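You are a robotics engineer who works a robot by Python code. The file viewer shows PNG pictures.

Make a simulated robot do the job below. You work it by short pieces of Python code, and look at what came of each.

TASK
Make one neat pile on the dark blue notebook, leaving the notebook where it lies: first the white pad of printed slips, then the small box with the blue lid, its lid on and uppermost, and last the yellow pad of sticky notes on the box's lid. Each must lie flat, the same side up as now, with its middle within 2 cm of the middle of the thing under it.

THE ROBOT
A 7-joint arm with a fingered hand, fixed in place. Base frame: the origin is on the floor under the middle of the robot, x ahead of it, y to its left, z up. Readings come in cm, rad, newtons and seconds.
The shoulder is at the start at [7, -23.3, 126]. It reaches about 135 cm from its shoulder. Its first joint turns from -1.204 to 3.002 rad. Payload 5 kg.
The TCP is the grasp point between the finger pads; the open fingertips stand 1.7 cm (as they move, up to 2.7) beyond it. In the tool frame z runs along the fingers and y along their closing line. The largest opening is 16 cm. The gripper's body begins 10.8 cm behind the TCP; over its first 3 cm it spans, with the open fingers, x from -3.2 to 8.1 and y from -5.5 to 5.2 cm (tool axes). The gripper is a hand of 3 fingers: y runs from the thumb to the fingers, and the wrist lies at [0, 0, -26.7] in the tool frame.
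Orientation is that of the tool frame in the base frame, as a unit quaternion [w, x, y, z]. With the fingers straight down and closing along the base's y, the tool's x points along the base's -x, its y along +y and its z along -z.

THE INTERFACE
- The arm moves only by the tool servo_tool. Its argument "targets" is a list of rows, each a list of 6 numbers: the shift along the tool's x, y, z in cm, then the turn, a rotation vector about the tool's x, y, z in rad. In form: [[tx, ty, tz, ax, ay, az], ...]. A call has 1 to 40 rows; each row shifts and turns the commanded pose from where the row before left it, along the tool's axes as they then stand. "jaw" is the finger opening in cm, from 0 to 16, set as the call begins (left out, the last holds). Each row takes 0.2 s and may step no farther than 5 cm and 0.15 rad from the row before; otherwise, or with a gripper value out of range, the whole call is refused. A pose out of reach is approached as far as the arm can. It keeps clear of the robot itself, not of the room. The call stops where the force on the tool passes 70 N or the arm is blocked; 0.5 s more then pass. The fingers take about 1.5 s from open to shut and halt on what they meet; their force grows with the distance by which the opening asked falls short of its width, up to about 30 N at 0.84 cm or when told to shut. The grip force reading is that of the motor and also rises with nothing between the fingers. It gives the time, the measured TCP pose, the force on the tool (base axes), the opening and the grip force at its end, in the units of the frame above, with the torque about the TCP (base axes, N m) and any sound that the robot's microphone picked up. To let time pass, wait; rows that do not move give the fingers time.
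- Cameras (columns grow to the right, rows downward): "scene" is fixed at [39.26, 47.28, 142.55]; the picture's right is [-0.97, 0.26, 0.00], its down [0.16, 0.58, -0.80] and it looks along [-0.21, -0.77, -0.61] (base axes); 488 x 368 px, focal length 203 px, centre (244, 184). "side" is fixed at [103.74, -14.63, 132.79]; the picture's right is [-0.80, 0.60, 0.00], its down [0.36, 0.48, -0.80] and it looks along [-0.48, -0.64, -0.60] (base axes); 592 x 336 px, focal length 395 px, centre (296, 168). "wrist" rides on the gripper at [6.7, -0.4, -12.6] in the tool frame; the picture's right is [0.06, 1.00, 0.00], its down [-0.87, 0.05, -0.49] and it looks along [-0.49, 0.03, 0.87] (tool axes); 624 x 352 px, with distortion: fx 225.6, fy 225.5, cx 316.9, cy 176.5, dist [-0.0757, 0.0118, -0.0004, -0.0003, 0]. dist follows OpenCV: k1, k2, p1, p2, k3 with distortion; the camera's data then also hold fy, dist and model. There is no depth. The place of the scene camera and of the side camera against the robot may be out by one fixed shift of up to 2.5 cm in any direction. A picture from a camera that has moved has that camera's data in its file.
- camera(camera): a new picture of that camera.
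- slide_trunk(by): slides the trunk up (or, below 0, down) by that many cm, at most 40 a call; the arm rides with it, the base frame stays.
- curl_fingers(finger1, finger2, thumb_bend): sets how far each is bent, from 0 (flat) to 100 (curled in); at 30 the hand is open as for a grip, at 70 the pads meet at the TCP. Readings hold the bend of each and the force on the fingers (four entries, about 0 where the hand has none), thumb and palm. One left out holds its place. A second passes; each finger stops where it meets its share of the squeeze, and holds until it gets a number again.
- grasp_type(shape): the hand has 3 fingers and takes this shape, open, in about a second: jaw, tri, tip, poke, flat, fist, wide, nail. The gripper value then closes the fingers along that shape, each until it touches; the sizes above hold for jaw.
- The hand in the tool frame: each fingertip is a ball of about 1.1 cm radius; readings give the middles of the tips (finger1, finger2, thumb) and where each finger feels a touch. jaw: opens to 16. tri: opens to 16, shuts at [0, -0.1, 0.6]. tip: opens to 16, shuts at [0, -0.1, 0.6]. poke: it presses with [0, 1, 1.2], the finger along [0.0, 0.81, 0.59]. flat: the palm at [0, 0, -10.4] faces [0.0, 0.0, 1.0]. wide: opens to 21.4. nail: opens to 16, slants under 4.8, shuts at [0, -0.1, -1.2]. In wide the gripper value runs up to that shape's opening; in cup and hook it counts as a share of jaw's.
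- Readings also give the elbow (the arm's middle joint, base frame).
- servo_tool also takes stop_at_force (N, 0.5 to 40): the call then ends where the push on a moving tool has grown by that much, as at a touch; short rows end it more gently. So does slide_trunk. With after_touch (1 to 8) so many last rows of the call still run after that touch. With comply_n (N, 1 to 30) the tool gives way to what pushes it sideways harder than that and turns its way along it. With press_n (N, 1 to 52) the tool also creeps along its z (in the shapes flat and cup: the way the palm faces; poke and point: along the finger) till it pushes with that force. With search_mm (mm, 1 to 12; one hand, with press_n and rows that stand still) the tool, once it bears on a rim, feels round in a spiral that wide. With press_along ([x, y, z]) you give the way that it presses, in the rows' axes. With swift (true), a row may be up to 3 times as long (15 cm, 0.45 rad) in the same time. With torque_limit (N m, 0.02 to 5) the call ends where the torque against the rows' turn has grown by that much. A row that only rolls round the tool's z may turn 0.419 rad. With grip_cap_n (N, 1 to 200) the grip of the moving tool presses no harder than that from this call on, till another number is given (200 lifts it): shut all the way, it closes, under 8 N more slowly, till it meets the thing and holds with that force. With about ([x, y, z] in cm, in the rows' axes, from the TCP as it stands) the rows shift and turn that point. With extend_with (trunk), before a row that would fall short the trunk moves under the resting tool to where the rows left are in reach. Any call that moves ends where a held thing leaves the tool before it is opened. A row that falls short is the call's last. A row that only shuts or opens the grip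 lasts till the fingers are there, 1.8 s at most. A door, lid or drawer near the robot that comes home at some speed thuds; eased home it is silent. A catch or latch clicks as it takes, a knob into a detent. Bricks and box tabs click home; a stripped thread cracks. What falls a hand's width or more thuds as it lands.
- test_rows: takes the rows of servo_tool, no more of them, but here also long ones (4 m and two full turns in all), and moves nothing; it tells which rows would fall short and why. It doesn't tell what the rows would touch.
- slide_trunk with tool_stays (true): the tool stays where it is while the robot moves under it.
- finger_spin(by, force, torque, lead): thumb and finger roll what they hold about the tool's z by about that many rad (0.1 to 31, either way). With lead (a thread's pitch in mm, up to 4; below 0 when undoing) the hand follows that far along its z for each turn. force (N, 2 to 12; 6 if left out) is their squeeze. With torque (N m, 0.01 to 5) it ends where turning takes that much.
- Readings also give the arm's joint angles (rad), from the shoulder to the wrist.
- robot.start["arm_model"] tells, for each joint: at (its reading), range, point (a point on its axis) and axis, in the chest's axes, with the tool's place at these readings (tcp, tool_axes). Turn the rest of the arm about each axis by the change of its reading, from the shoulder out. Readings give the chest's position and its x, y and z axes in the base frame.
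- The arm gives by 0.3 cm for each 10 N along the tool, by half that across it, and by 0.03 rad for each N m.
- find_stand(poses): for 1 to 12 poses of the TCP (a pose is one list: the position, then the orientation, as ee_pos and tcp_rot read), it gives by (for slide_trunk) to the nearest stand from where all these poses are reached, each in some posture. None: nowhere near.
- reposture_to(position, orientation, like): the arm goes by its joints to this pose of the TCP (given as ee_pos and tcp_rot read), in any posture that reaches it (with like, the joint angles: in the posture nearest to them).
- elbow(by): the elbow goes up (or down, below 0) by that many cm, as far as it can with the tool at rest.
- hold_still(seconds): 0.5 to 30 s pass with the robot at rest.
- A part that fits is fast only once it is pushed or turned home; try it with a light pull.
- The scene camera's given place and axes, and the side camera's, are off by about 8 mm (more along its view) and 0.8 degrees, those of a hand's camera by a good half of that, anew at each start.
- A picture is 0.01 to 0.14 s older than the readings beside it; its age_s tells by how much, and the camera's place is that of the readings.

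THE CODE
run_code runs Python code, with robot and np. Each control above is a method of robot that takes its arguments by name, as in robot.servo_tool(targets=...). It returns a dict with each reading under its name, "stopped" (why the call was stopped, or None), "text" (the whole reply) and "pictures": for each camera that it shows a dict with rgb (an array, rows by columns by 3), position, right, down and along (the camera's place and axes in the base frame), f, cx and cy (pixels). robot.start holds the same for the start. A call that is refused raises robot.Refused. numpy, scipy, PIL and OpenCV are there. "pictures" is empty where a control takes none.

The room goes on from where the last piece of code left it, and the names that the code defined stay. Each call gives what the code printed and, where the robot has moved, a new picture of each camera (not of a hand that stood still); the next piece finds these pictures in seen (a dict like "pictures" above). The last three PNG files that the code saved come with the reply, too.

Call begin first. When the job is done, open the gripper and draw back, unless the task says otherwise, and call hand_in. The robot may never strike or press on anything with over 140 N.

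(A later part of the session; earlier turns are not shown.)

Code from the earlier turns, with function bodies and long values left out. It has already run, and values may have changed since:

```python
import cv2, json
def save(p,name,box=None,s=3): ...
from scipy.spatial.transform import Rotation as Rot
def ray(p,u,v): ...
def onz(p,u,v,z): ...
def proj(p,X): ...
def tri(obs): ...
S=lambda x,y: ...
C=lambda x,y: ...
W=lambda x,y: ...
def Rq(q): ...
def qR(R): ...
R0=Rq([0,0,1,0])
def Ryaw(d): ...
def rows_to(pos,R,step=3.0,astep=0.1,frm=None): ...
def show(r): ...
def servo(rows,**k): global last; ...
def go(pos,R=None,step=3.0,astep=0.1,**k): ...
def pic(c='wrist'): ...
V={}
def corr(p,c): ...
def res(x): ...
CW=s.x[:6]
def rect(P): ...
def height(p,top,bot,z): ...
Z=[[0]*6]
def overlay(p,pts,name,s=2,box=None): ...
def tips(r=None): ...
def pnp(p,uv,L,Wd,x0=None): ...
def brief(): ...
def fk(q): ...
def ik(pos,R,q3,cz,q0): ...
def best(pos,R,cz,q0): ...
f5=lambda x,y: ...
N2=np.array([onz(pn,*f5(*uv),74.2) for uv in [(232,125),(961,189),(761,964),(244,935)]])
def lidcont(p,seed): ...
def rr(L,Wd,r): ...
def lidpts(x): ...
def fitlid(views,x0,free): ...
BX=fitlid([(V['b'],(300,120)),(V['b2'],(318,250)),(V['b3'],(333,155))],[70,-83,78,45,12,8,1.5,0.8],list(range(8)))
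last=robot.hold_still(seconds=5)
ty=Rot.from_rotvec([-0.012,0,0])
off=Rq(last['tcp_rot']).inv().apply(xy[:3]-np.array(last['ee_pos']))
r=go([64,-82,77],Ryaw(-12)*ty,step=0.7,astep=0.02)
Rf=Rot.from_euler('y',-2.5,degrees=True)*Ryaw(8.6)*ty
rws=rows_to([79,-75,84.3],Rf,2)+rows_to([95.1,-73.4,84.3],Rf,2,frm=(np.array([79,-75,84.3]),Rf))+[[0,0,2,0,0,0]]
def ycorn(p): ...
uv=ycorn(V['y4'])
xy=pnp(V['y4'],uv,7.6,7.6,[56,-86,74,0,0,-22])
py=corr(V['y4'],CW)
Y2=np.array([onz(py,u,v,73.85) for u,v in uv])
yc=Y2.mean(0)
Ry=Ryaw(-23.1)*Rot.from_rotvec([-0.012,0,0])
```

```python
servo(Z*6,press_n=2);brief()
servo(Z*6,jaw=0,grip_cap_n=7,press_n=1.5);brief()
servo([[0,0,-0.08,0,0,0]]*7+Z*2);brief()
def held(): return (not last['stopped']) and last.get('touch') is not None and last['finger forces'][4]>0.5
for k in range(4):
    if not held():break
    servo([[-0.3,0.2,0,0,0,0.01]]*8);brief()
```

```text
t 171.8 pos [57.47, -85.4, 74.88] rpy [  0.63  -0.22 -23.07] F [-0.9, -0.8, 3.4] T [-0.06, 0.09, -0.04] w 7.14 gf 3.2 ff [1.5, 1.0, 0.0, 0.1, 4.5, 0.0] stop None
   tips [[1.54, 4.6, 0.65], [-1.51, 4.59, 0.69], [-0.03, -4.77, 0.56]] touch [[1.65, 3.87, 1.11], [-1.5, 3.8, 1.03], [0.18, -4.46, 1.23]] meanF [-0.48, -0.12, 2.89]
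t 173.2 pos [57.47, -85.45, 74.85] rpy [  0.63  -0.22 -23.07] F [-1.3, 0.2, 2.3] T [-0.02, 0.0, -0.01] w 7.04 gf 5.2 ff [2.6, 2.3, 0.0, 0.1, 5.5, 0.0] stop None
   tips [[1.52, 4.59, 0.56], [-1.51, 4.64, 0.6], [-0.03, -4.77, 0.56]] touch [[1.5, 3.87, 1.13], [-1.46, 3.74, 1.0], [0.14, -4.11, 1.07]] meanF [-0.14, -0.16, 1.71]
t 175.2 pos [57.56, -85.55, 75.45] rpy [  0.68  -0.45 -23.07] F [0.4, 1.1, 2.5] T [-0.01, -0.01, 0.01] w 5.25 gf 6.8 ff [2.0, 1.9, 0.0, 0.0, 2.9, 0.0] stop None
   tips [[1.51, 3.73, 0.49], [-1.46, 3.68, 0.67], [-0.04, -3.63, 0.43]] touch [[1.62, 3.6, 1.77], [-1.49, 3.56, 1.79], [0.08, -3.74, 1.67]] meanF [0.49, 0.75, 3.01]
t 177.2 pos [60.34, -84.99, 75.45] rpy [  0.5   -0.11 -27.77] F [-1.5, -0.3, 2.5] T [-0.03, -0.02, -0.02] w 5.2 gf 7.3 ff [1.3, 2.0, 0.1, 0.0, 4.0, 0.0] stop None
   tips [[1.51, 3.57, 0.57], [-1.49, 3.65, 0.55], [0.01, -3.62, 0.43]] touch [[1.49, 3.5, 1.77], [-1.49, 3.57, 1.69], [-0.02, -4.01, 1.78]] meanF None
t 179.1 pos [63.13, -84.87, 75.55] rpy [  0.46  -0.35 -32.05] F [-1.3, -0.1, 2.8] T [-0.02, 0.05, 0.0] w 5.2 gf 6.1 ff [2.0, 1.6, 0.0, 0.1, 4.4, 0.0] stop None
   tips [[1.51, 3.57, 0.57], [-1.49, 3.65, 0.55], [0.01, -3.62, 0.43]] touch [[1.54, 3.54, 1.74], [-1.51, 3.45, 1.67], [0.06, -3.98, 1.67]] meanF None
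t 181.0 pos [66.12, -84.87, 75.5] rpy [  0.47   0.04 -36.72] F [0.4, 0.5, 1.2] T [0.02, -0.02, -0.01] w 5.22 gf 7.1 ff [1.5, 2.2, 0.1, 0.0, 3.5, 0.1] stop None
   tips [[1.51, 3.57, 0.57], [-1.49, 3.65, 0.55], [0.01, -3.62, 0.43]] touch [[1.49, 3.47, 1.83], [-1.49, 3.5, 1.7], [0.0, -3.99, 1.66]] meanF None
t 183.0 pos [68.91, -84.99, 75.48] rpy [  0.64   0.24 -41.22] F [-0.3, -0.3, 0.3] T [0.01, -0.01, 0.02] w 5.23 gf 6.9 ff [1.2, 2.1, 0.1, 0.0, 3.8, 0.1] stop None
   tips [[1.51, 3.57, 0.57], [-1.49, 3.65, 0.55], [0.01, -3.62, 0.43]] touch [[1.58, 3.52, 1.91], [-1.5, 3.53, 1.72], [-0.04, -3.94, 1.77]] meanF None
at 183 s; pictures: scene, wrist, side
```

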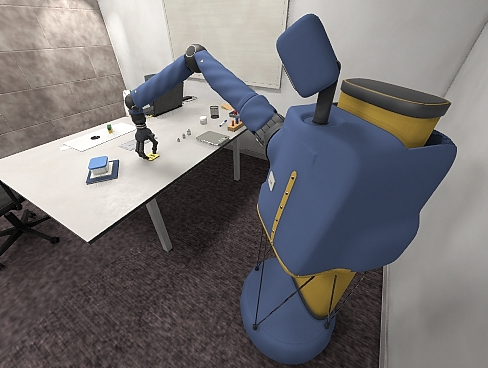

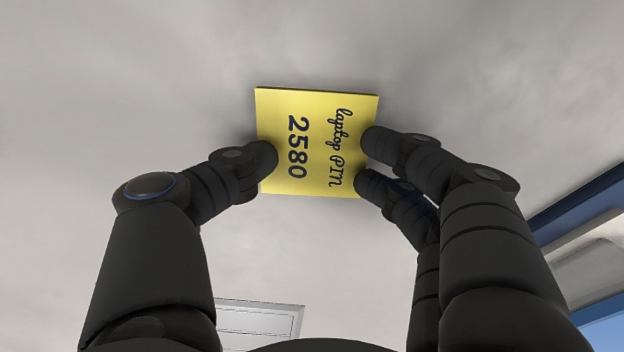

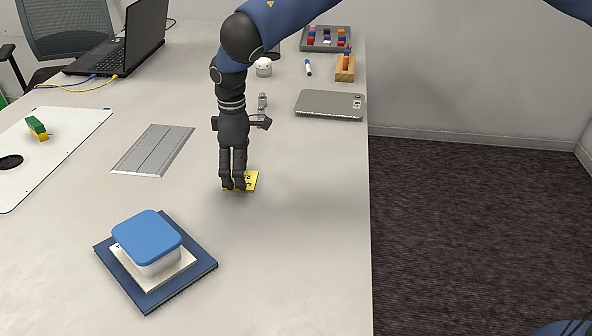

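```python
u=np.array([np.cos(np.radians(8.7)),np.sin(np.radians(8.7)),0]);v=np.array([-u[1],u[0],0])
E=(N2[0]+N2[3])/2;print(E)
pre=E-5.6*u
servo([[0,0,-0.08,0,0,0]]*5+Z*2);brief()
if held():
    go([74.5,-81,75.9],Ryaw(-17)*ty,step=0.4,astep=0.02);brief()
if held():
    go([pre[0],pre[1],75.9],Ryaw(8.7)*ty,step=0.4,astep=0.02);brief()
```

```text
[ 87.12 -75.11  74.2 ]
t 184.5 pos [68.85, -85.07, 75.93] rpy [  0.68   0.13 -41.22] F [0.3, 0.9, 0.0] T [-0.04, 0.01, 0.01] w 5.22 gf 7.5 ff [1.3, 1.8, 0.0, 0.0, 3.1, 0.1] stop None
   tips [[1.51, 3.57, 0.57], [-1.49, 3.65, 0.55], [0.01, -3.62, 0.43]] touch [[1.49, 3.42, 1.77], [-1.47, 3.51, 1.78], [0.01, -4.04, 1.66]] meanF [-0.26, 0.1, -0.55]
t 189.4 pos [74.62, -80.93, 75.85] rpy [  0.68   0.1  -17.13] F [-0.3, 0.6, -0.6] T [-0.03, 0.02, 0.04] w 5.22 gf 6.5 ff [1.3, 1.6, 0.1, 0.1, 3.0, 0.0] stop None
   tips [[1.51, 3.57, 0.57], [-1.49, 3.65, 0.55], [0.01, -3.62, 0.43]] touch [[1.5, 3.47, 1.86], [-1.6, 3.41, 1.77], [0.01, -4.11, 1.7]] meanF None
t 194.4 pos [81.57, -76.1, 76.08] rpy [ 0.78 -0.29  8.6 ] F [0.2, 0.9, 0.0] T [-0.02, -0.01, 0.01] w 5.22 gf 7.1 ff [1.3, 1.6, 0.0, 0.1, 3.1, 0.0] stop None
   tips [[1.51, 3.57, 0.57], [-1.49, 3.65, 0.55], [0.01, -3.62, 0.43]] touch [[1.51, 3.52, 1.73], [-1.48, 3.48, 1.76], [-0.01, -4.15, 1.67]] meanF None
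at 194 s; pictures: scene, wrist, side
```

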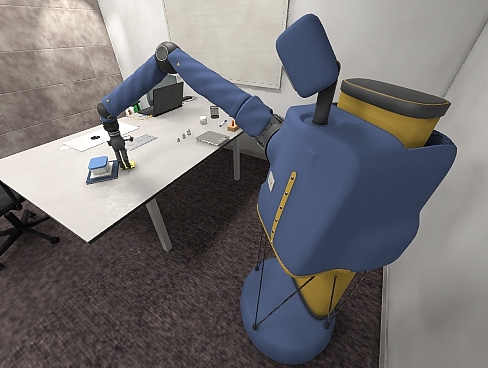

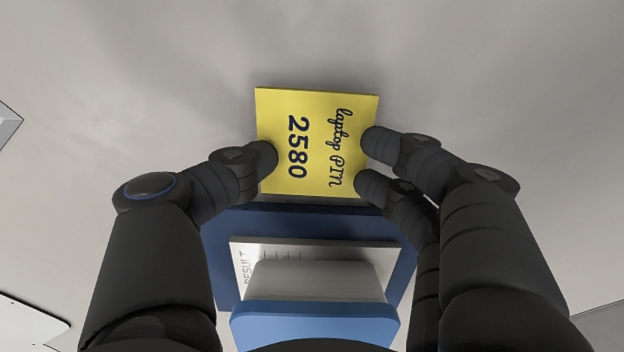

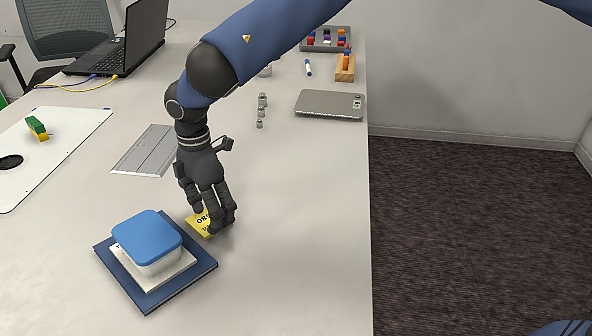

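```python
V['y5']=pic();uv=ycorn(V['y5']);print(uv)
xy=pnp(V['y5'],uv,7.6,7.6,[81.5,-76,74.3,0,0,8])
Rn=Rq(last['tcp_rot']);off=Rn.inv().apply(xy[:3]-np.array(last['ee_pos']));print('pad in tool',off)
Rrel=Rn.inv()*Rot.from_euler('xyz',xy[3:],degrees=True)
py=corr(V['y5'],CW)
overlay(py,[E+v*t+[0,0,0.1] for t in np.arange(-8,8.1,1)]+[E+v*t-[0,0,1.2] for t in np.arange(-8,8.1,1)],'a.png',4,(180,60,440,330))
al=np.radians(12)
Rpad=Rot.from_rotvec(-v*al)*Rot.from_euler('z',8.7,degrees=True)
nrm=Rpad.apply([0,0,1]);ax=Rpad.apply([1,0,0])
# bottom face touches the notebook's top edge 1.1 cm behind the pad's front
Ctop=np.array([E[0],E[1],74.35])-ax*2.7+nrm*0.82
Rh=Rpad*Rrel.inv();Ph=Ctop-Rh.apply(off);print(Ctop,Ph,(Rh*R0.inv()).as_euler('xyz',degrees=True))
```

```text
[[261.62 192.62]
 [255.62  87.62]
 [378.62  96.62]
 [359.12 197.12]]
[ 81.49 -76.05  74.38  -1.09  -0.19   8.19] res 0.34151656705120104
[[ 85.79 -79.26  74.46]
 [ 78.27 -80.35  74.44]
 [ 77.18 -72.83  74.29]
 [ 84.71 -71.74  74.32]]
pad in tool [0.08 0.04 1.7 ]
[ 84.34 -75.53  74.59] [ 84.09 -75.67  76.27] [  1.79 -12.11   9.12]
at 194 s; pictures: a.png
```

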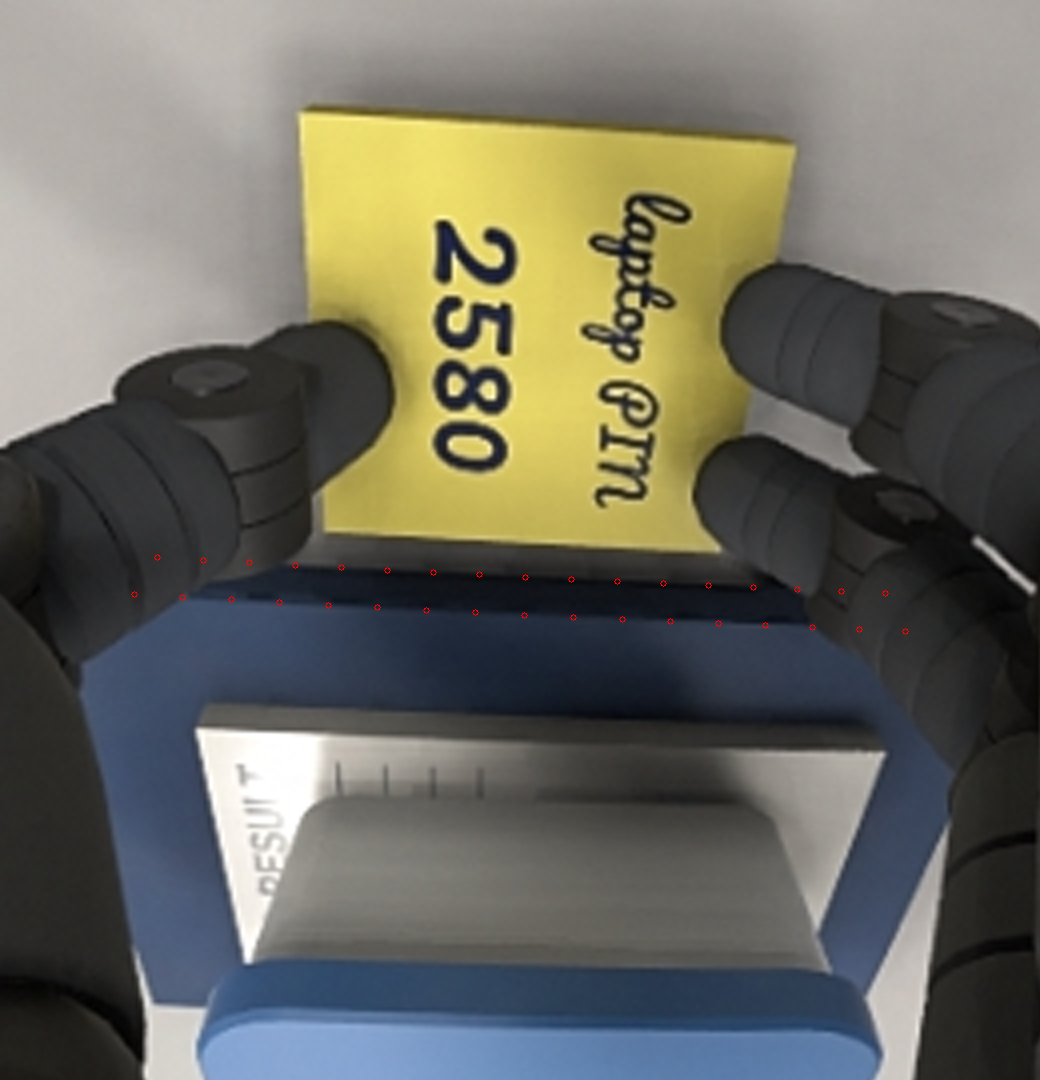

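```python
go(Ph-2.7*u+[0,0,0.7],Rh,step=0.15,astep=0.02);brief()
if held():
    go(Ph+[0,0,0.6],Rh,step=0.25);brief()
if held():
    go(Ph-[0,0,0.5],Rh,step=0.06,stop_at_force=2.5);brief()
save(pic('side'),'a.png',(150,170,270,280),8)
```

```text
t 196.9 pos [81.48, -76.0, 76.86] rpy [  1.94 -11.79   9.14] F [0.1, 0.9, -1.1] T [-0.01, 0.02, 0.01] w 5.22 gf 6.9 ff [1.2, 1.5, 0.0, 0.1, 2.9, 0.1] stop None
   tips [[1.51, 3.57, 0.57], [-1.49, 3.65, 0.55], [0.01, -3.62, 0.43]] touch [[1.51, 3.5, 1.8], [-1.51, 3.51, 1.79], [-0.01, -4.09, 1.68]] meanF None
t 199.6 pos [84.0, -75.6, 76.85] rpy [  1.81 -12.12   9.04] F [-0.2, 0.0, -2.1] T [0.0, 0.0, 0.01] w 5.22 gf 6.4 ff [1.2, 1.5, 0.0, 0.1, 2.9, 0.0] stop None
   tips [[1.51, 3.57, 0.57], [-1.49, 3.65, 0.55], [0.01, -3.62, 0.43]] touch [[1.46, 3.46, 1.77], [-1.5, 3.49, 1.88], [0.02, -4.17, 1.71]] meanF None
t 202.3 pos [83.95, -75.86, 76.38] rpy [  1.69 -12.     9.17] F [-0.9, 0.3, 0.8] T [-0.07, 0.02, -0.01] w 5.23 gf 6.8 ff [1.3, 1.5, 0.1, 0.0, 4.3, 0.1] stop stopped in row 11: the force on the tool changed by as much as was asked; the commanded pose now lies on the row's line, as far along as the tool got
   tips [[1.51, 3.57, 0.57], [-1.49, 3.65, 0.55], [0.01, -3.62, 0.43]] touch [[1.41, 3.45, 1.7], [-1.45, 3.5, 1.78], [0.02, -4.03, 1.74]] meanF None
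at 202 s; pictures: scene, wrist, side, a.png
```

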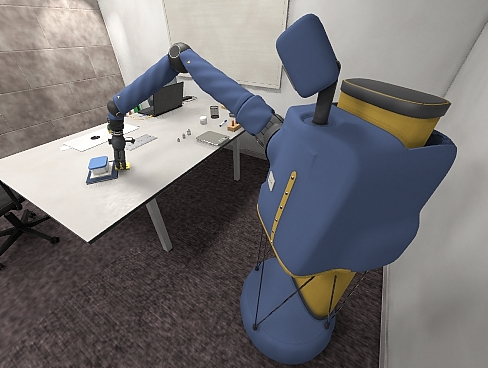

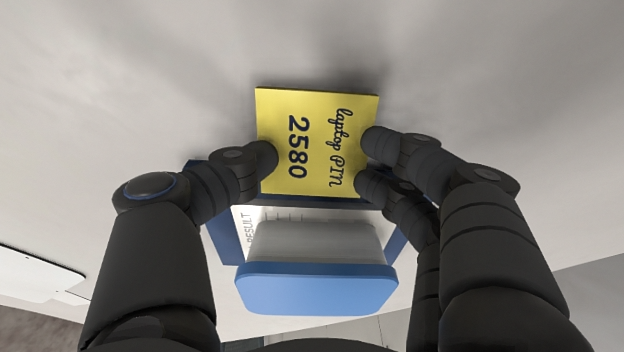

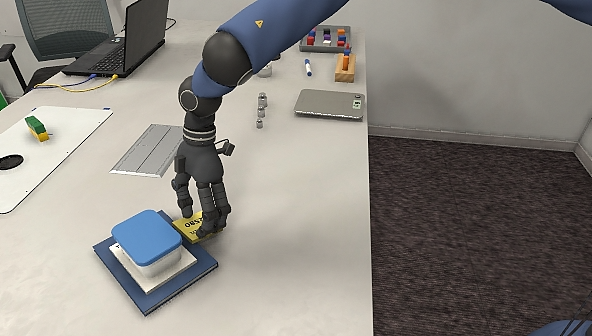

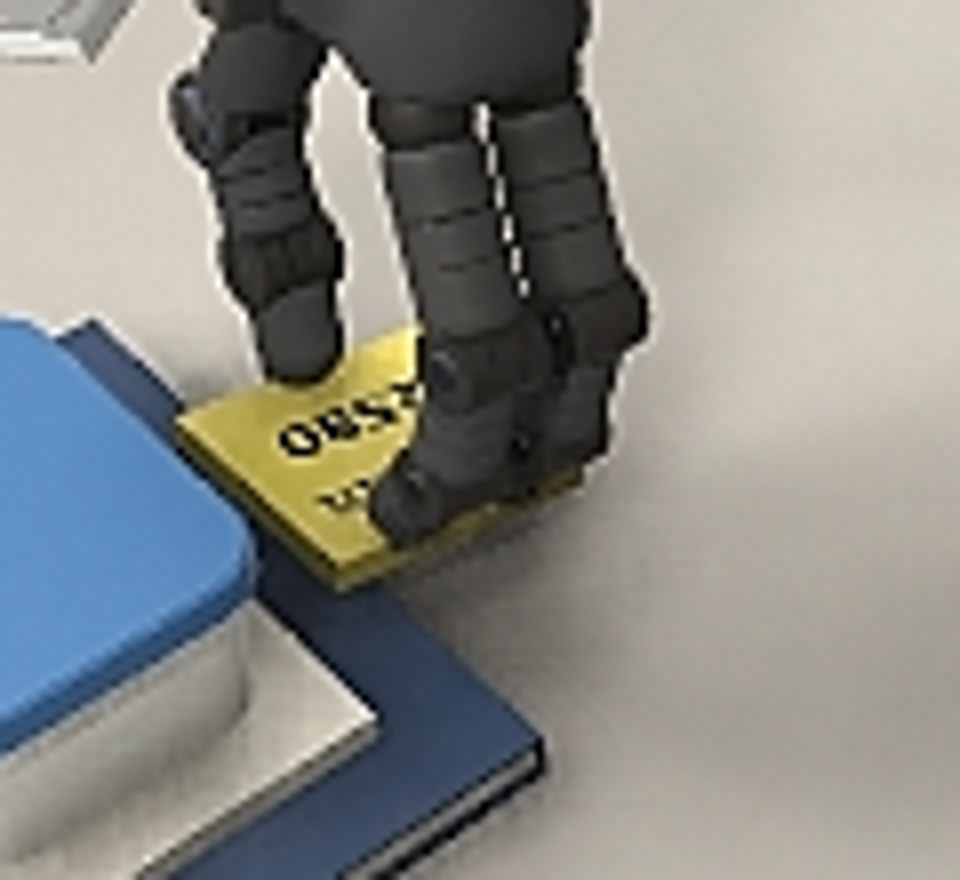

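```python
servo([[0,0,-0.05,0,0,0]]*2+Z*4,jaw=9.6);brief()
V['y6']=pic();uv=ycorn(V['y6']);print(uv)
xy=pnp(V['y6'],uv,7.6,7.6,[84.3,-75.6,74.6,0,-12,8])
Rn=Rq(last['tcp_rot']);print('pad in tool',Rn.inv().apply(xy[:3]-np.array(last['ee_pos'])));print(tips())
save(pic('side'),'a.png',(150,170,270,280),8)
```

```text
t 204.3 pos [84.06, -75.73, 76.42] rpy [  1.93 -12.02   9.14] F [-0.9, -0.2, 0.0] T [0.0, 0.02, -0.03] w 9.46 gf 0.1 ff [0.1, 0.1, 0.1, 0.0, 0.1, 0.0] stop None
   tips [[1.49, 5.85, 0.59], [-1.55, 5.81, 0.65], [0.04, -5.98, 0.5]] touch None meanF [0.47, 0.32, 0.22]
[[260.88 192.12]
 [254.12  88.62]
 [376.62  96.88]
 [357.62 195.88]]
[ 84.36 -75.67  74.58  -0.71 -11.13   9.03] res 0.21930961025185525
[[ 88.63 -78.84  75.36]
 [ 81.27 -80.01  73.89]
 [ 80.09 -72.5   73.8 ]
 [ 87.46 -71.33  75.26]]
pad in tool [ 0.08 -0.05  1.87]
[[ 81.77 -70.16  75.73]
 [ 84.72 -69.72  76.3 ]
 [ 85.11 -81.6   75.73]]
at 204 s; pictures: scene, wrist, side, a.png
```

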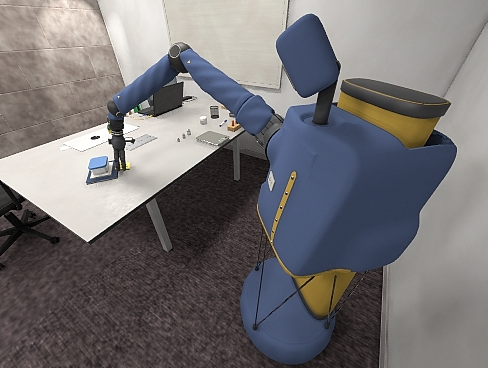

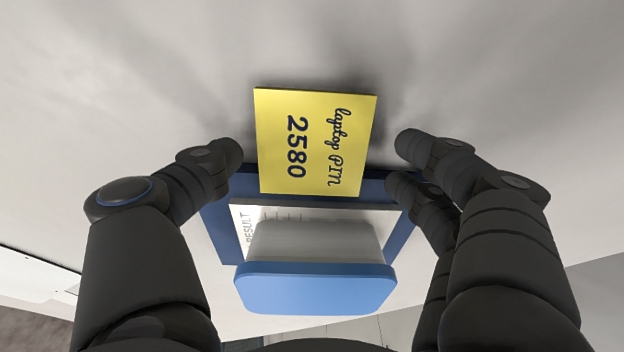

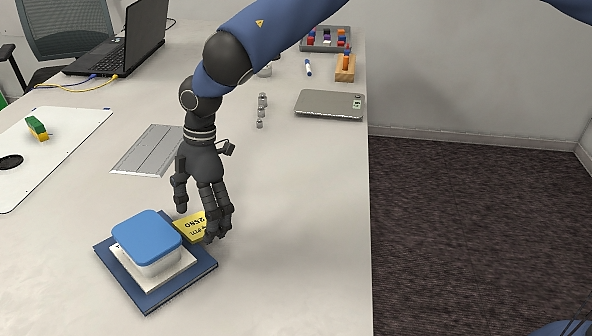

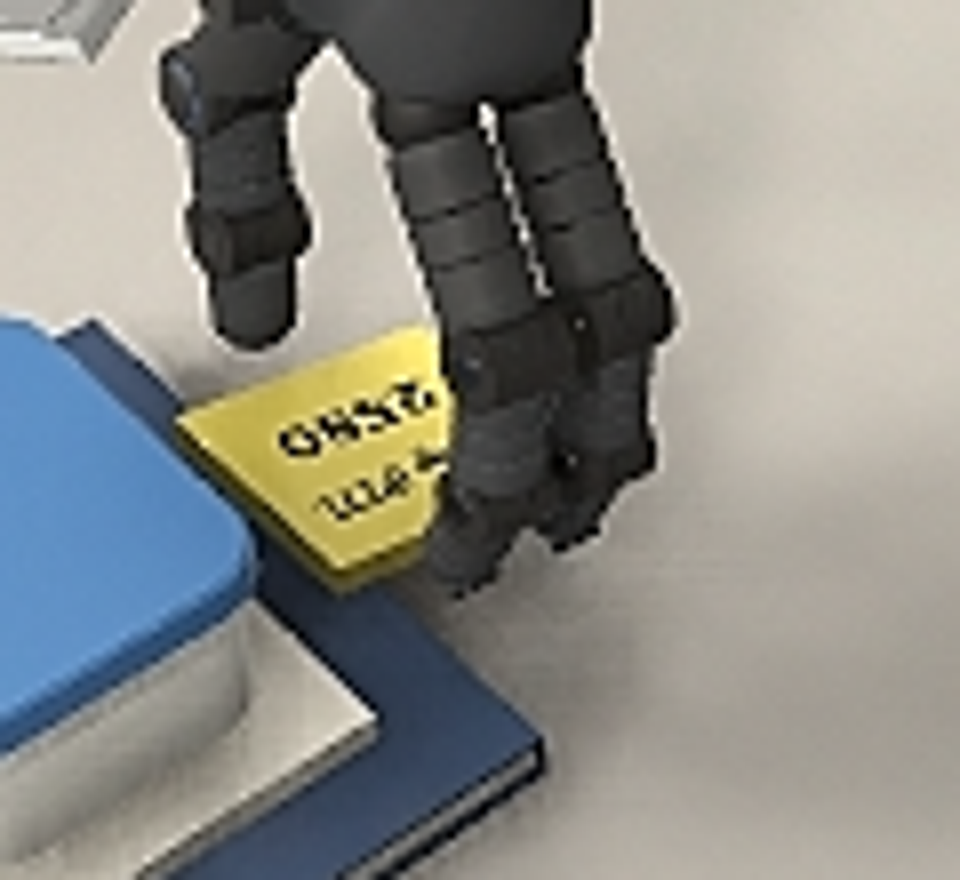

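```python
Rpad=Rot.from_rotvec(-v*np.radians(11.5))*Rot.from_euler('z',9.0,degrees=True)
Rg=Rpad*R0*ty
Pg=xy[:3]-Rg.apply([0,0,0.5]);print(Pg)
go(Pg-Rg.apply([0,0,1.0]),Rg,step=0.3)
go(Pg,Rg,step=0.08,stop_at_force=3);print(tips())
servo(Z*12,jaw=0,grip_cap_n=4);brief();print(tips())
V['y7']=pic();uv=ycorn(V['y7'])
xy2=pnp(V['y7'],uv,7.6,7.6,xy)
Rn=Rq(last['tcp_rot']);print('pad in tool',Rn.inv().apply(xy2[:3]-np.array(last['ee_pos'])))
```

```text
[ 84.26 -75.69  75.07]
t 205.1 pos [84.04, -75.81, 76.15] rpy [  0.58 -11.9    8.82] F [-0.7, 0.2, -0.4] T [0.01, 0.01, 0.03] w 9.46 gf 0.1 ff [0.0, 0.0, 0.0, 0.0, 0.0, 0.0] stop None
t 208.4 pos [84.2, -75.63, 75.11] rpy [  0.53 -11.1    8.83] F [-0.3, -0.9, 1.6] T [0.11, 0.08, -0.01] w 9.45 gf 0.2 ff [2.8, 0.0, 0.0, 0.1, 0.1, 0.0] stop None
[[ 81.96 -70.05  74.3 ]
 [ 84.92 -69.63  74.82]
 [ 85.18 -81.52  74.56]]
t 211.8 pos [84.2, -75.57, 75.18] rpy [  0.87 -11.01   8.91] F [0.2, 1.7, 2.5] T [0.22, 0.12, -0.05] w 7.24 gf 3.6 ff [5.2, 2.0, 0.0, 0.0, 3.4, 0.1] stop None
   tips [[1.51, 4.54, 0.53], [-1.43, 4.6, 0.74], [-0.05, -4.87, 0.44]] touch [[1.95, 4.33, 1.49], [-1.42, 3.73, 0.68], [0.0, -3.95, 0.41]] meanF [-0.23, 0.89, 3.75]
[[ 82.12 -71.29  74.44]
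 [ 85.   -70.78  74.8 ]
 [ 85.1  -80.35  74.68]]
[ 84.3  -75.26  74.7   -1.02 -11.42   8.64] res 0.2948221486090006
[[ 88.54 -78.46  75.52]
 [ 81.17 -79.57  74.01]
 [ 80.06 -72.06  73.88]
 [ 87.42 -70.94  75.38]]
pad in tool [-0.05  0.29  0.51]
at 212 s; pictures: scene, wrist, side
```

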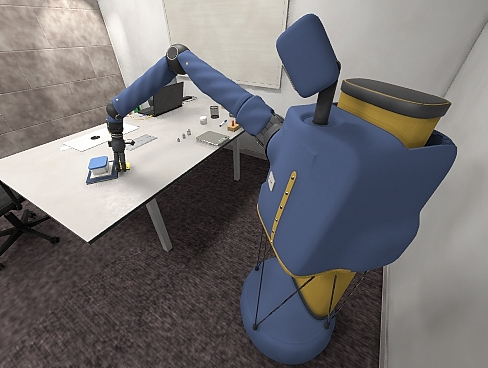

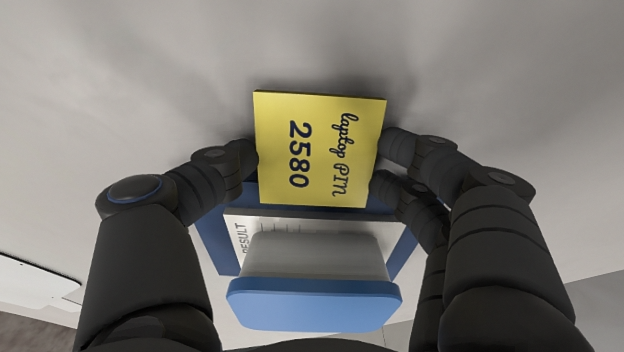

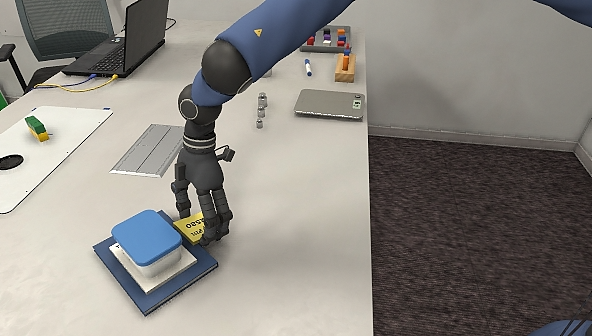

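```python
servo([[0,0,-0.08,0,0,0]]*8+Z*2);brief()
if held():
    servo(Z*4,jaw=0,grip_cap_n=6);brief()
for k in range(2):
    if not held():break
    servo([[0,0.7,0,0,0,0]]*3+[[0,-0.7,0,0,0,0]]*6+[[0,0.7,0,0,0,0]]*3+Z*2);brief()
V['y8']=pic();uv=ycorn(V['y8'])
xy2=pnp(V['y8'],uv,7.6,7.6,xy)
Rn=Rq(last['tcp_rot']);off=Rn.inv().apply(xy2[:3]-np.array(last['ee_pos']));print('pad in tool',off)
Rrel=Rn.inv()*Rot.from_euler('xyz',xy2[3:],degrees=True);print((R0*Rrel).as_euler('xyz',degrees=True))
```

```text
t 213.9 pos [84.1, -75.64, 75.52] rpy [  0.39 -11.2    8.95] F [0.0, 0.6, -1.2] T [0.01, -0.01, 0.0] w 7.23 gf 4.0 ff [2.0, 1.7, 0.1, 0.0, 3.7, 0.0] stop None
   tips [[1.51, 4.54, 0.53], [-1.43, 4.6, 0.74], [-0.05, -4.87, 0.44]] touch [[1.55, 3.71, 0.62], [-1.48, 3.71, 0.62], [-0.03, -3.83, 0.55]] meanF [0.23, 0.23, -0.13]
t 214.8 pos [84.1, -75.63, 75.52] rpy [  0.39 -11.2    8.95] F [-0.6, -0.6, -0.3] T [-0.02, 0.02, -0.02] w 7.23 gf 5.6 ff [3.0, 2.4, 0.0, 0.0, 5.5, 0.0] stop None
   tips [[1.46, 4.52, 0.75], [-1.53, 4.5, 0.59], [-0.09, -4.92, 0.48]] touch [[1.52, 3.63, 0.66], [-1.47, 3.59, 0.64], [-0.06, -4.04, 0.5]] meanF [0.22, -0.11, -0.45]
t 217.7 pos [84.13, -75.64, 75.51] rpy [  0.39 -11.2    8.95] F [-0.1, -0.3, -0.8] T [0.01, 0.01, 0.02] w 7.23 gf 6.0 ff [3.0, 2.6, 0.1, 0.0, 5.5, 0.1] stop None
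   tips [[1.46, 4.52, 0.75], [-1.53, 4.5, 0.59], [-0.09, -4.92, 0.48]] touch [[1.56, 3.54, 0.6], [-1.51, 3.6, 0.54], [-0.04, -4.07, 0.51]] meanF [-0.02, 0.61, -0.6]
t 220.7 pos [84.09, -75.67, 75.55] rpy [  0.39 -11.2    8.95] F [1.5, -0.1, -0.2] T [0.01, -0.01, 0.0] w 7.23 gf 5.7 ff [3.0, 2.6, 0.1, 0.0, 5.6, 0.1] stop None
   tips [[1.46, 4.52, 0.75], [-1.53, 4.5, 0.59], [-0.09, -4.92, 0.48]] touch [[1.42, 3.68, 0.57], [-1.55, 3.63, 0.59], [-0.01, -4.08, 0.49]] meanF [0.32, 0.26, -0.32]
[ 84.2  -75.48  75.23  -0.51 -11.62   8.79] res 0.06402701508062592
[[ 88.45 -78.66  76.03]
 [ 81.1  -79.8   74.5 ]
 [ 79.95 -72.29  74.43]
 [ 87.31 -71.15  75.96]]
pad in tool [-0.08  0.17  0.34]
[-0.93 -0.42 -0.16]
at 221 s; pictures: scene, wrist, side
```

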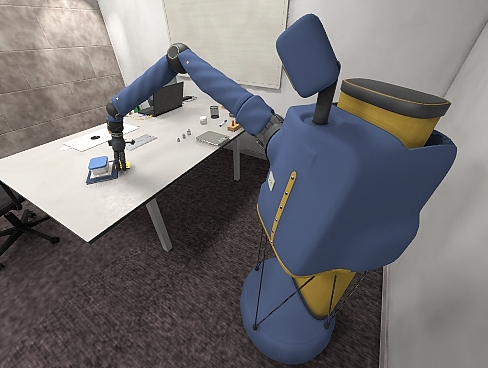

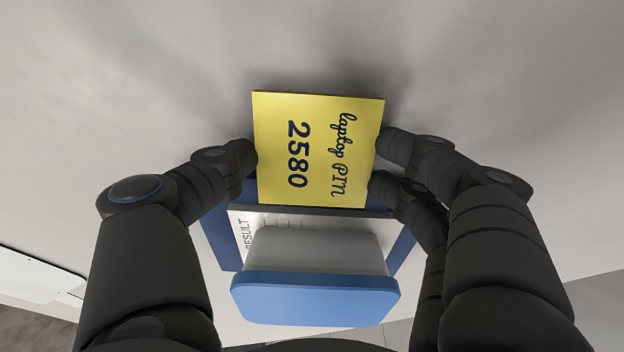

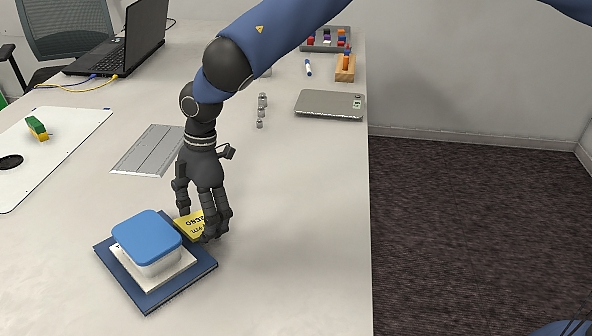

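```python
Rf=Rot.from_rotvec(-v*np.radians(2.6))*Ryaw(8.9)*ty
go([83.3,-75.7,78],Rg,step=0.5);brief()
if held(): go([83.3,-75.6,84.2],Rf,step=0.6,astep=0.02);brief()
if held(): go([95.05,-73.45,84.0],Rf,step=0.6);print(last['text'])
V['y9']=pic();uv=ycorn(V['y9'])
xy3=pnp(V['y9'],uv,7.6,7.6,[95,-73.5,83.6,0,-2,9])
overlay(corr(V['y9'],CW),lidpts([95.1,-73.47,80.75,99]+list(BX[4:]))[:40],'a.png',3,(140,20,500,300))
```

```text
t 222.2 pos [83.32, -75.66, 78.04] rpy [  0.92 -11.47   9.24] F [-0.8, 0.3, -0.1] T [0.03, -0.01, -0.01] w 7.23 gf 6.0 ff [3.0, 2.6, 0.0, 0.0, 5.5, 0.0] stop None
   tips [[1.46, 4.52, 0.75], [-1.53, 4.5, 0.59], [-0.09, -4.92, 0.48]] touch [[1.45, 3.57, 0.62], [-1.53, 3.59, 0.63], [-0.01, -4.01, 0.47]] meanF None
t 224.7 pos [83.34, -75.67, 84.27] rpy [ 0.26 -2.55  9.06] F [0.1, 0.7, 0.1] T [0.0, 0.02, -0.06] w 7.23 gf 5.5 ff [2.9, 2.5, 0.0, 0.0, 5.5, 0.0] stop None
   tips [[1.46, 4.52, 0.75], [-1.53, 4.5, 0.59], [-0.09, -4.92, 0.48]] touch [[1.57, 3.56, 0.57], [-1.49, 3.72, 0.63], [-0.03, -3.94, 0.52]] meanF None
t 229.3 pos [94.92, -73.32, 84.19] rpy [ 0.6  -2.69  8.82] F [0.2, -0.4, 0.5] T [0.0, 0.01, 0.0] w 7.23 gf 5.8 ff [2.9, 2.5, 0.0, 0.0, 5.4, 0.2] stop None
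time: 229.3
ee_pos: [94.92, -73.32, 84.19]
tcp_rot: [0.023, -0.077, 0.997, 0.007]
force: [0.2, -0.4, 0.5]
torque: [0.0, 0.01, 0.0]
width: 7.23
gripper_force: 5.8
shape: jaw
bend: [53.0, 53.0, 51.0]
finger forces: [2.9, 2.5, 0.0, 0.0, 5.4, 0.2]
fingertips: [[1.46, 4.52, 0.75], [-1.53, 4.5, 0.59], [-0.09, -4.92, 0.48]]
touch: [[1.54, 3.64, 0.62], [-1.49, 3.58, 0.66], [-0.02, -4.0, 0.45]]
joint angles: [-1.103, 2.553, 0.251, 0.796, -0.888, 0.974, 0.173]
elbow: [50.61, -53.62, 127.0]
joints allow a turn about the tool's z of: [2.793, -3.142]
trunk travel left (down, up): [-48.0, 46.0]
chest position: [0.57, -0.58, 108.93]
chest axes: [[1.0, -0.0001, -0.0052], [0.0001, 1.0, 0.0055], [0.0052, -0.0055, 1.0]]
[ 94.88 -73.12  83.51  -0.98  -4.57   8.76] res 0.3537747348185576
[[ 99.19 -76.3   83.88]
 [ 91.71 -77.45  83.27]
 [ 90.56 -69.94  83.14]
 [ 98.05 -68.78  83.75]]
at 229 s; pictures: scene, wrist, side, a.png
```

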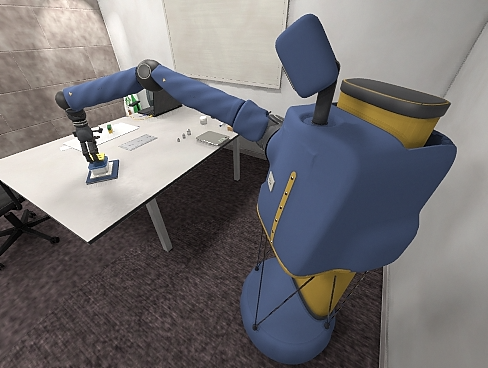

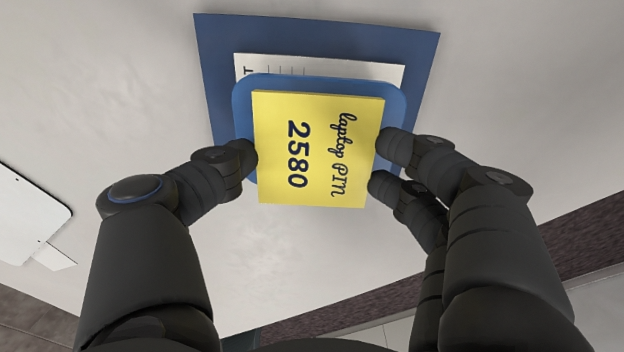

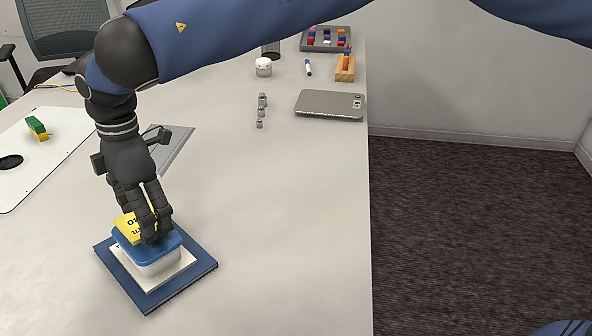

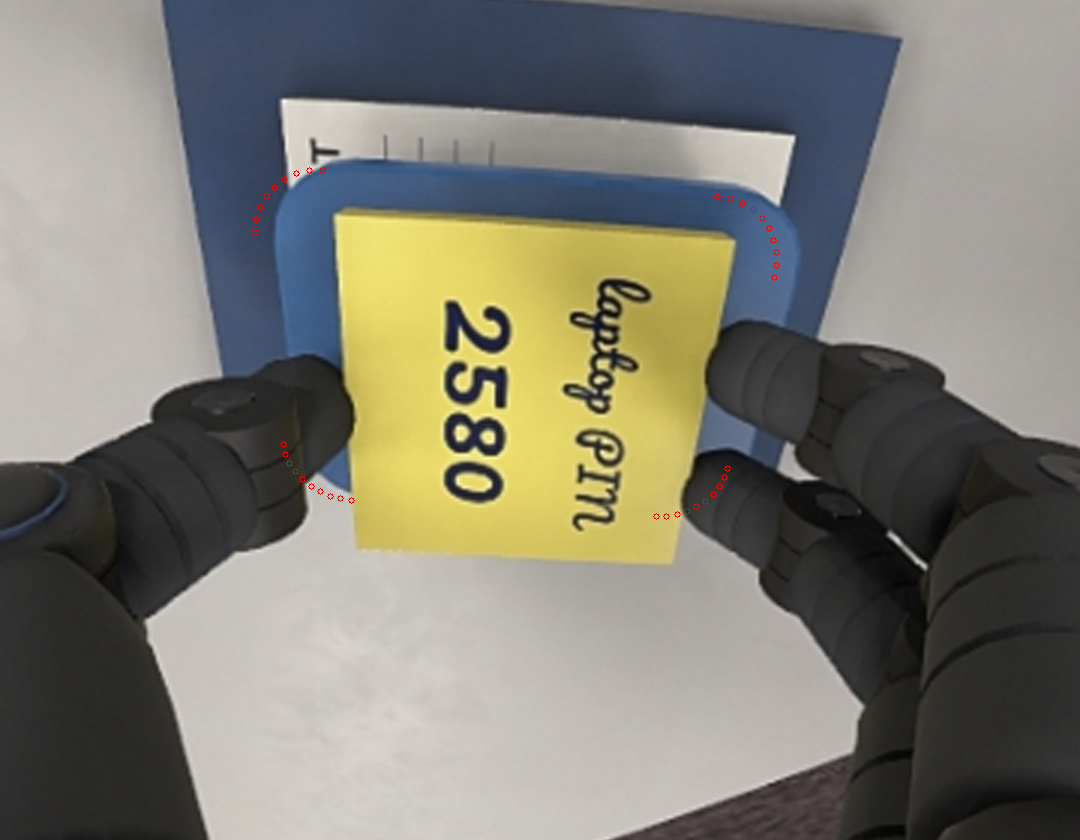

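```python
go([94.92,-73.22,83.3],Rf,step=0.3)
go([94.92,-73.22,81.7],Rf,step=0.06,stop_at_force=2.5);brief()
last=robot.hold_still(seconds=1);show(last);brief()
save(pic('side'),'a.png',(80,170,230,310),7)
```

```text
t 231.0 pos [94.88, -73.2, 83.07] rpy [ 0.6  -2.69  8.82] F [0.8, -0.1, 0.0] T [0.0, -0.02, 0.01] w 7.23 gf 6.1 ff [3.0, 2.4, 0.0, 0.0, 5.6, 0.0] stop None
t 234.3 pos [94.8, -73.24, 82.42] rpy [ 0.6  -2.69  8.82] F [0.3, 0.1, -0.1] T [0.02, 0.01, -0.01] w 7.23 gf 6.0 ff [3.8, 2.4, 0.2, 0.1, 5.7, 0.0] stop stopped in row 14: the force on the tool changed by as much as was asked; the commanded pose now lies on the row's line, as far along as the tool got
   tips [[1.46, 4.52, 0.75], [-1.53, 4.5, 0.59], [-0.09, -4.92, 0.48]] touch [[1.66, 3.85, 0.9], [-1.5, 3.58, 0.59], [0.02, -4.04, 0.48]] meanF None
t 235.3 pos [94.77, -73.21, 82.42] rpy [ 0.61 -2.57  8.82] F [0.6, -1.0, 0.6] T [-0.01, 0.0, 0.03] w 7.24 gf 6.0 ff [3.3, 2.4, 0.0, 0.0, 6.0, 0.0] stop None
   tips [[1.46, 4.52, 0.75], [-1.53, 4.5, 0.59], [-0.09, -4.92, 0.48]] touch [[1.6, 3.68, 0.79], [-1.51, 3.57, 0.6], [-0.03, -4.18, 0.59]] meanF [0.26, -0.25, 0.43]
at 235 s; pictures: scene, wrist, side, a.png
```

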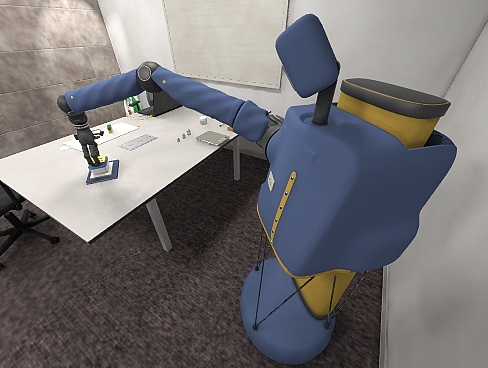

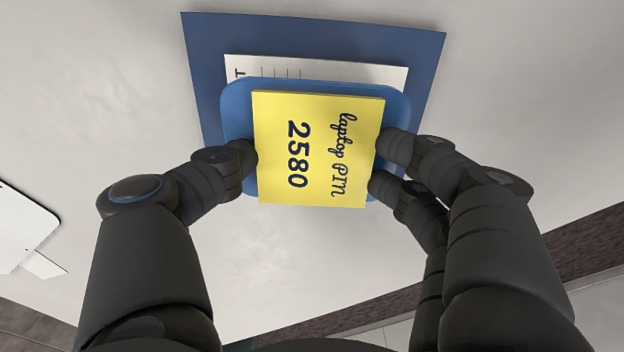

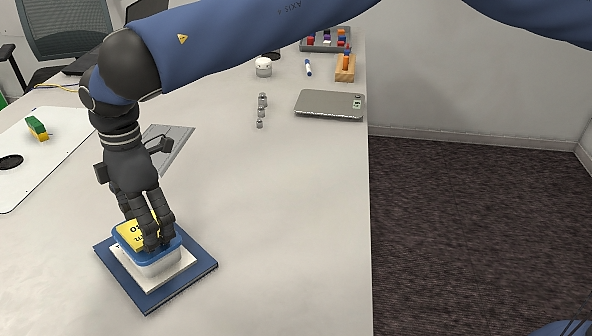

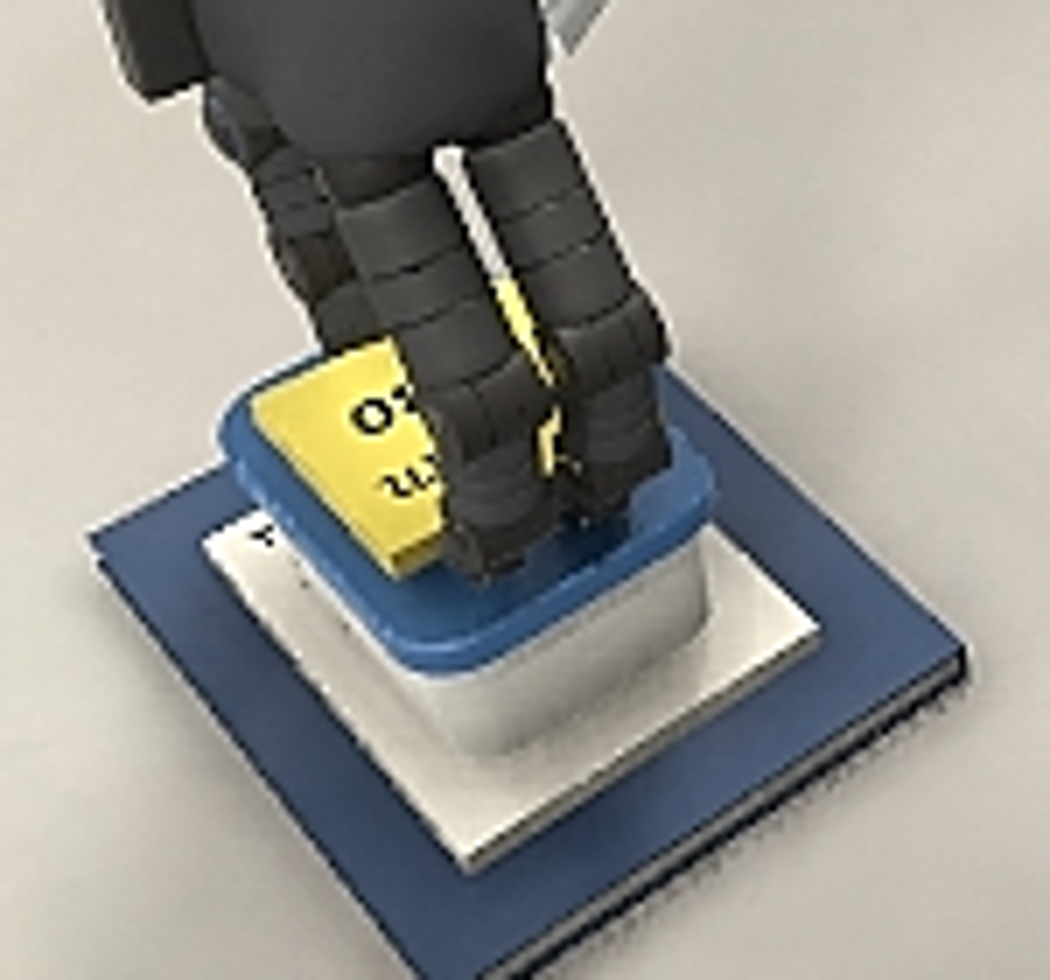

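```python
servo([[0,0,-0.12,0,0,0]]+Z);brief()
servo(Z*5,jaw=8.8);brief()
if last['width']>8.3:
    go([94.75,-73.2,86],Rf,step=0.5)
    go([92.5,-73.4,91],Rf,step=1.2,jaw=14)
    V['f1']=pic();save(V['f1'],'a.png',(200,30,440,230),5)
    save(pic('side'),'b.png',(80,180,230,320),7)
```

```text
t 235.8 pos [95.03, -73.2, 82.46] rpy [ 0.72 -2.58  8.82] F [-0.2, -0.4, -0.1] T [-0.03, 0.0, 0.02] w 7.24 gf 6.1 ff [3.0, 2.6, 0.1, 0.0, 5.5, 0.1] stop None
   tips [[1.46, 4.52, 0.75], [-1.53, 4.5, 0.59], [-0.09, -4.92, 0.48]] touch [[1.51, 3.57, 0.48], [-1.49, 3.63, 0.61], [0.02, -4.01, 0.58]] meanF None
t 237.8 pos [94.92, -73.43, 82.59] rpy [ 0.72 -2.58  8.82] F [0.2, -0.1, 0.0] T [-0.04, -0.01, 0.02] w 8.78 gf 0.0 ff [0.0, 0.1, 0.0, 0.1, 0.1, 0.0] stop None
   tips [[1.5, 5.39, 0.62], [-1.47, 5.39, 0.64], [-0.01, -5.66, 0.48]] touch None meanF [0.08, -0.15, -0.13]
t 239.6 pos [94.7, -73.13, 86.01] rpy [ 0.83 -2.71  8.81] F [-0.9, -0.3, -0.2] T [-0.02, -0.02, 0.01] w 8.78 gf 0.1 ff [0.0, 0.0, 0.1, 0.0, 0.0, 0.1] stop None
t 241.0 pos [92.39, -73.31, 91.05] rpy [ 0.61 -2.57  8.7 ] F [0.0, 0.5, -1.1] T [0.03, -0.01, 0.0] w 13.98 gf 0.1 ff [0.0, 0.0, 0.0, 0.1, 0.0, 0.0] stop None
at 241 s; pictures: scene, wrist, side, a.png, b.png
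```

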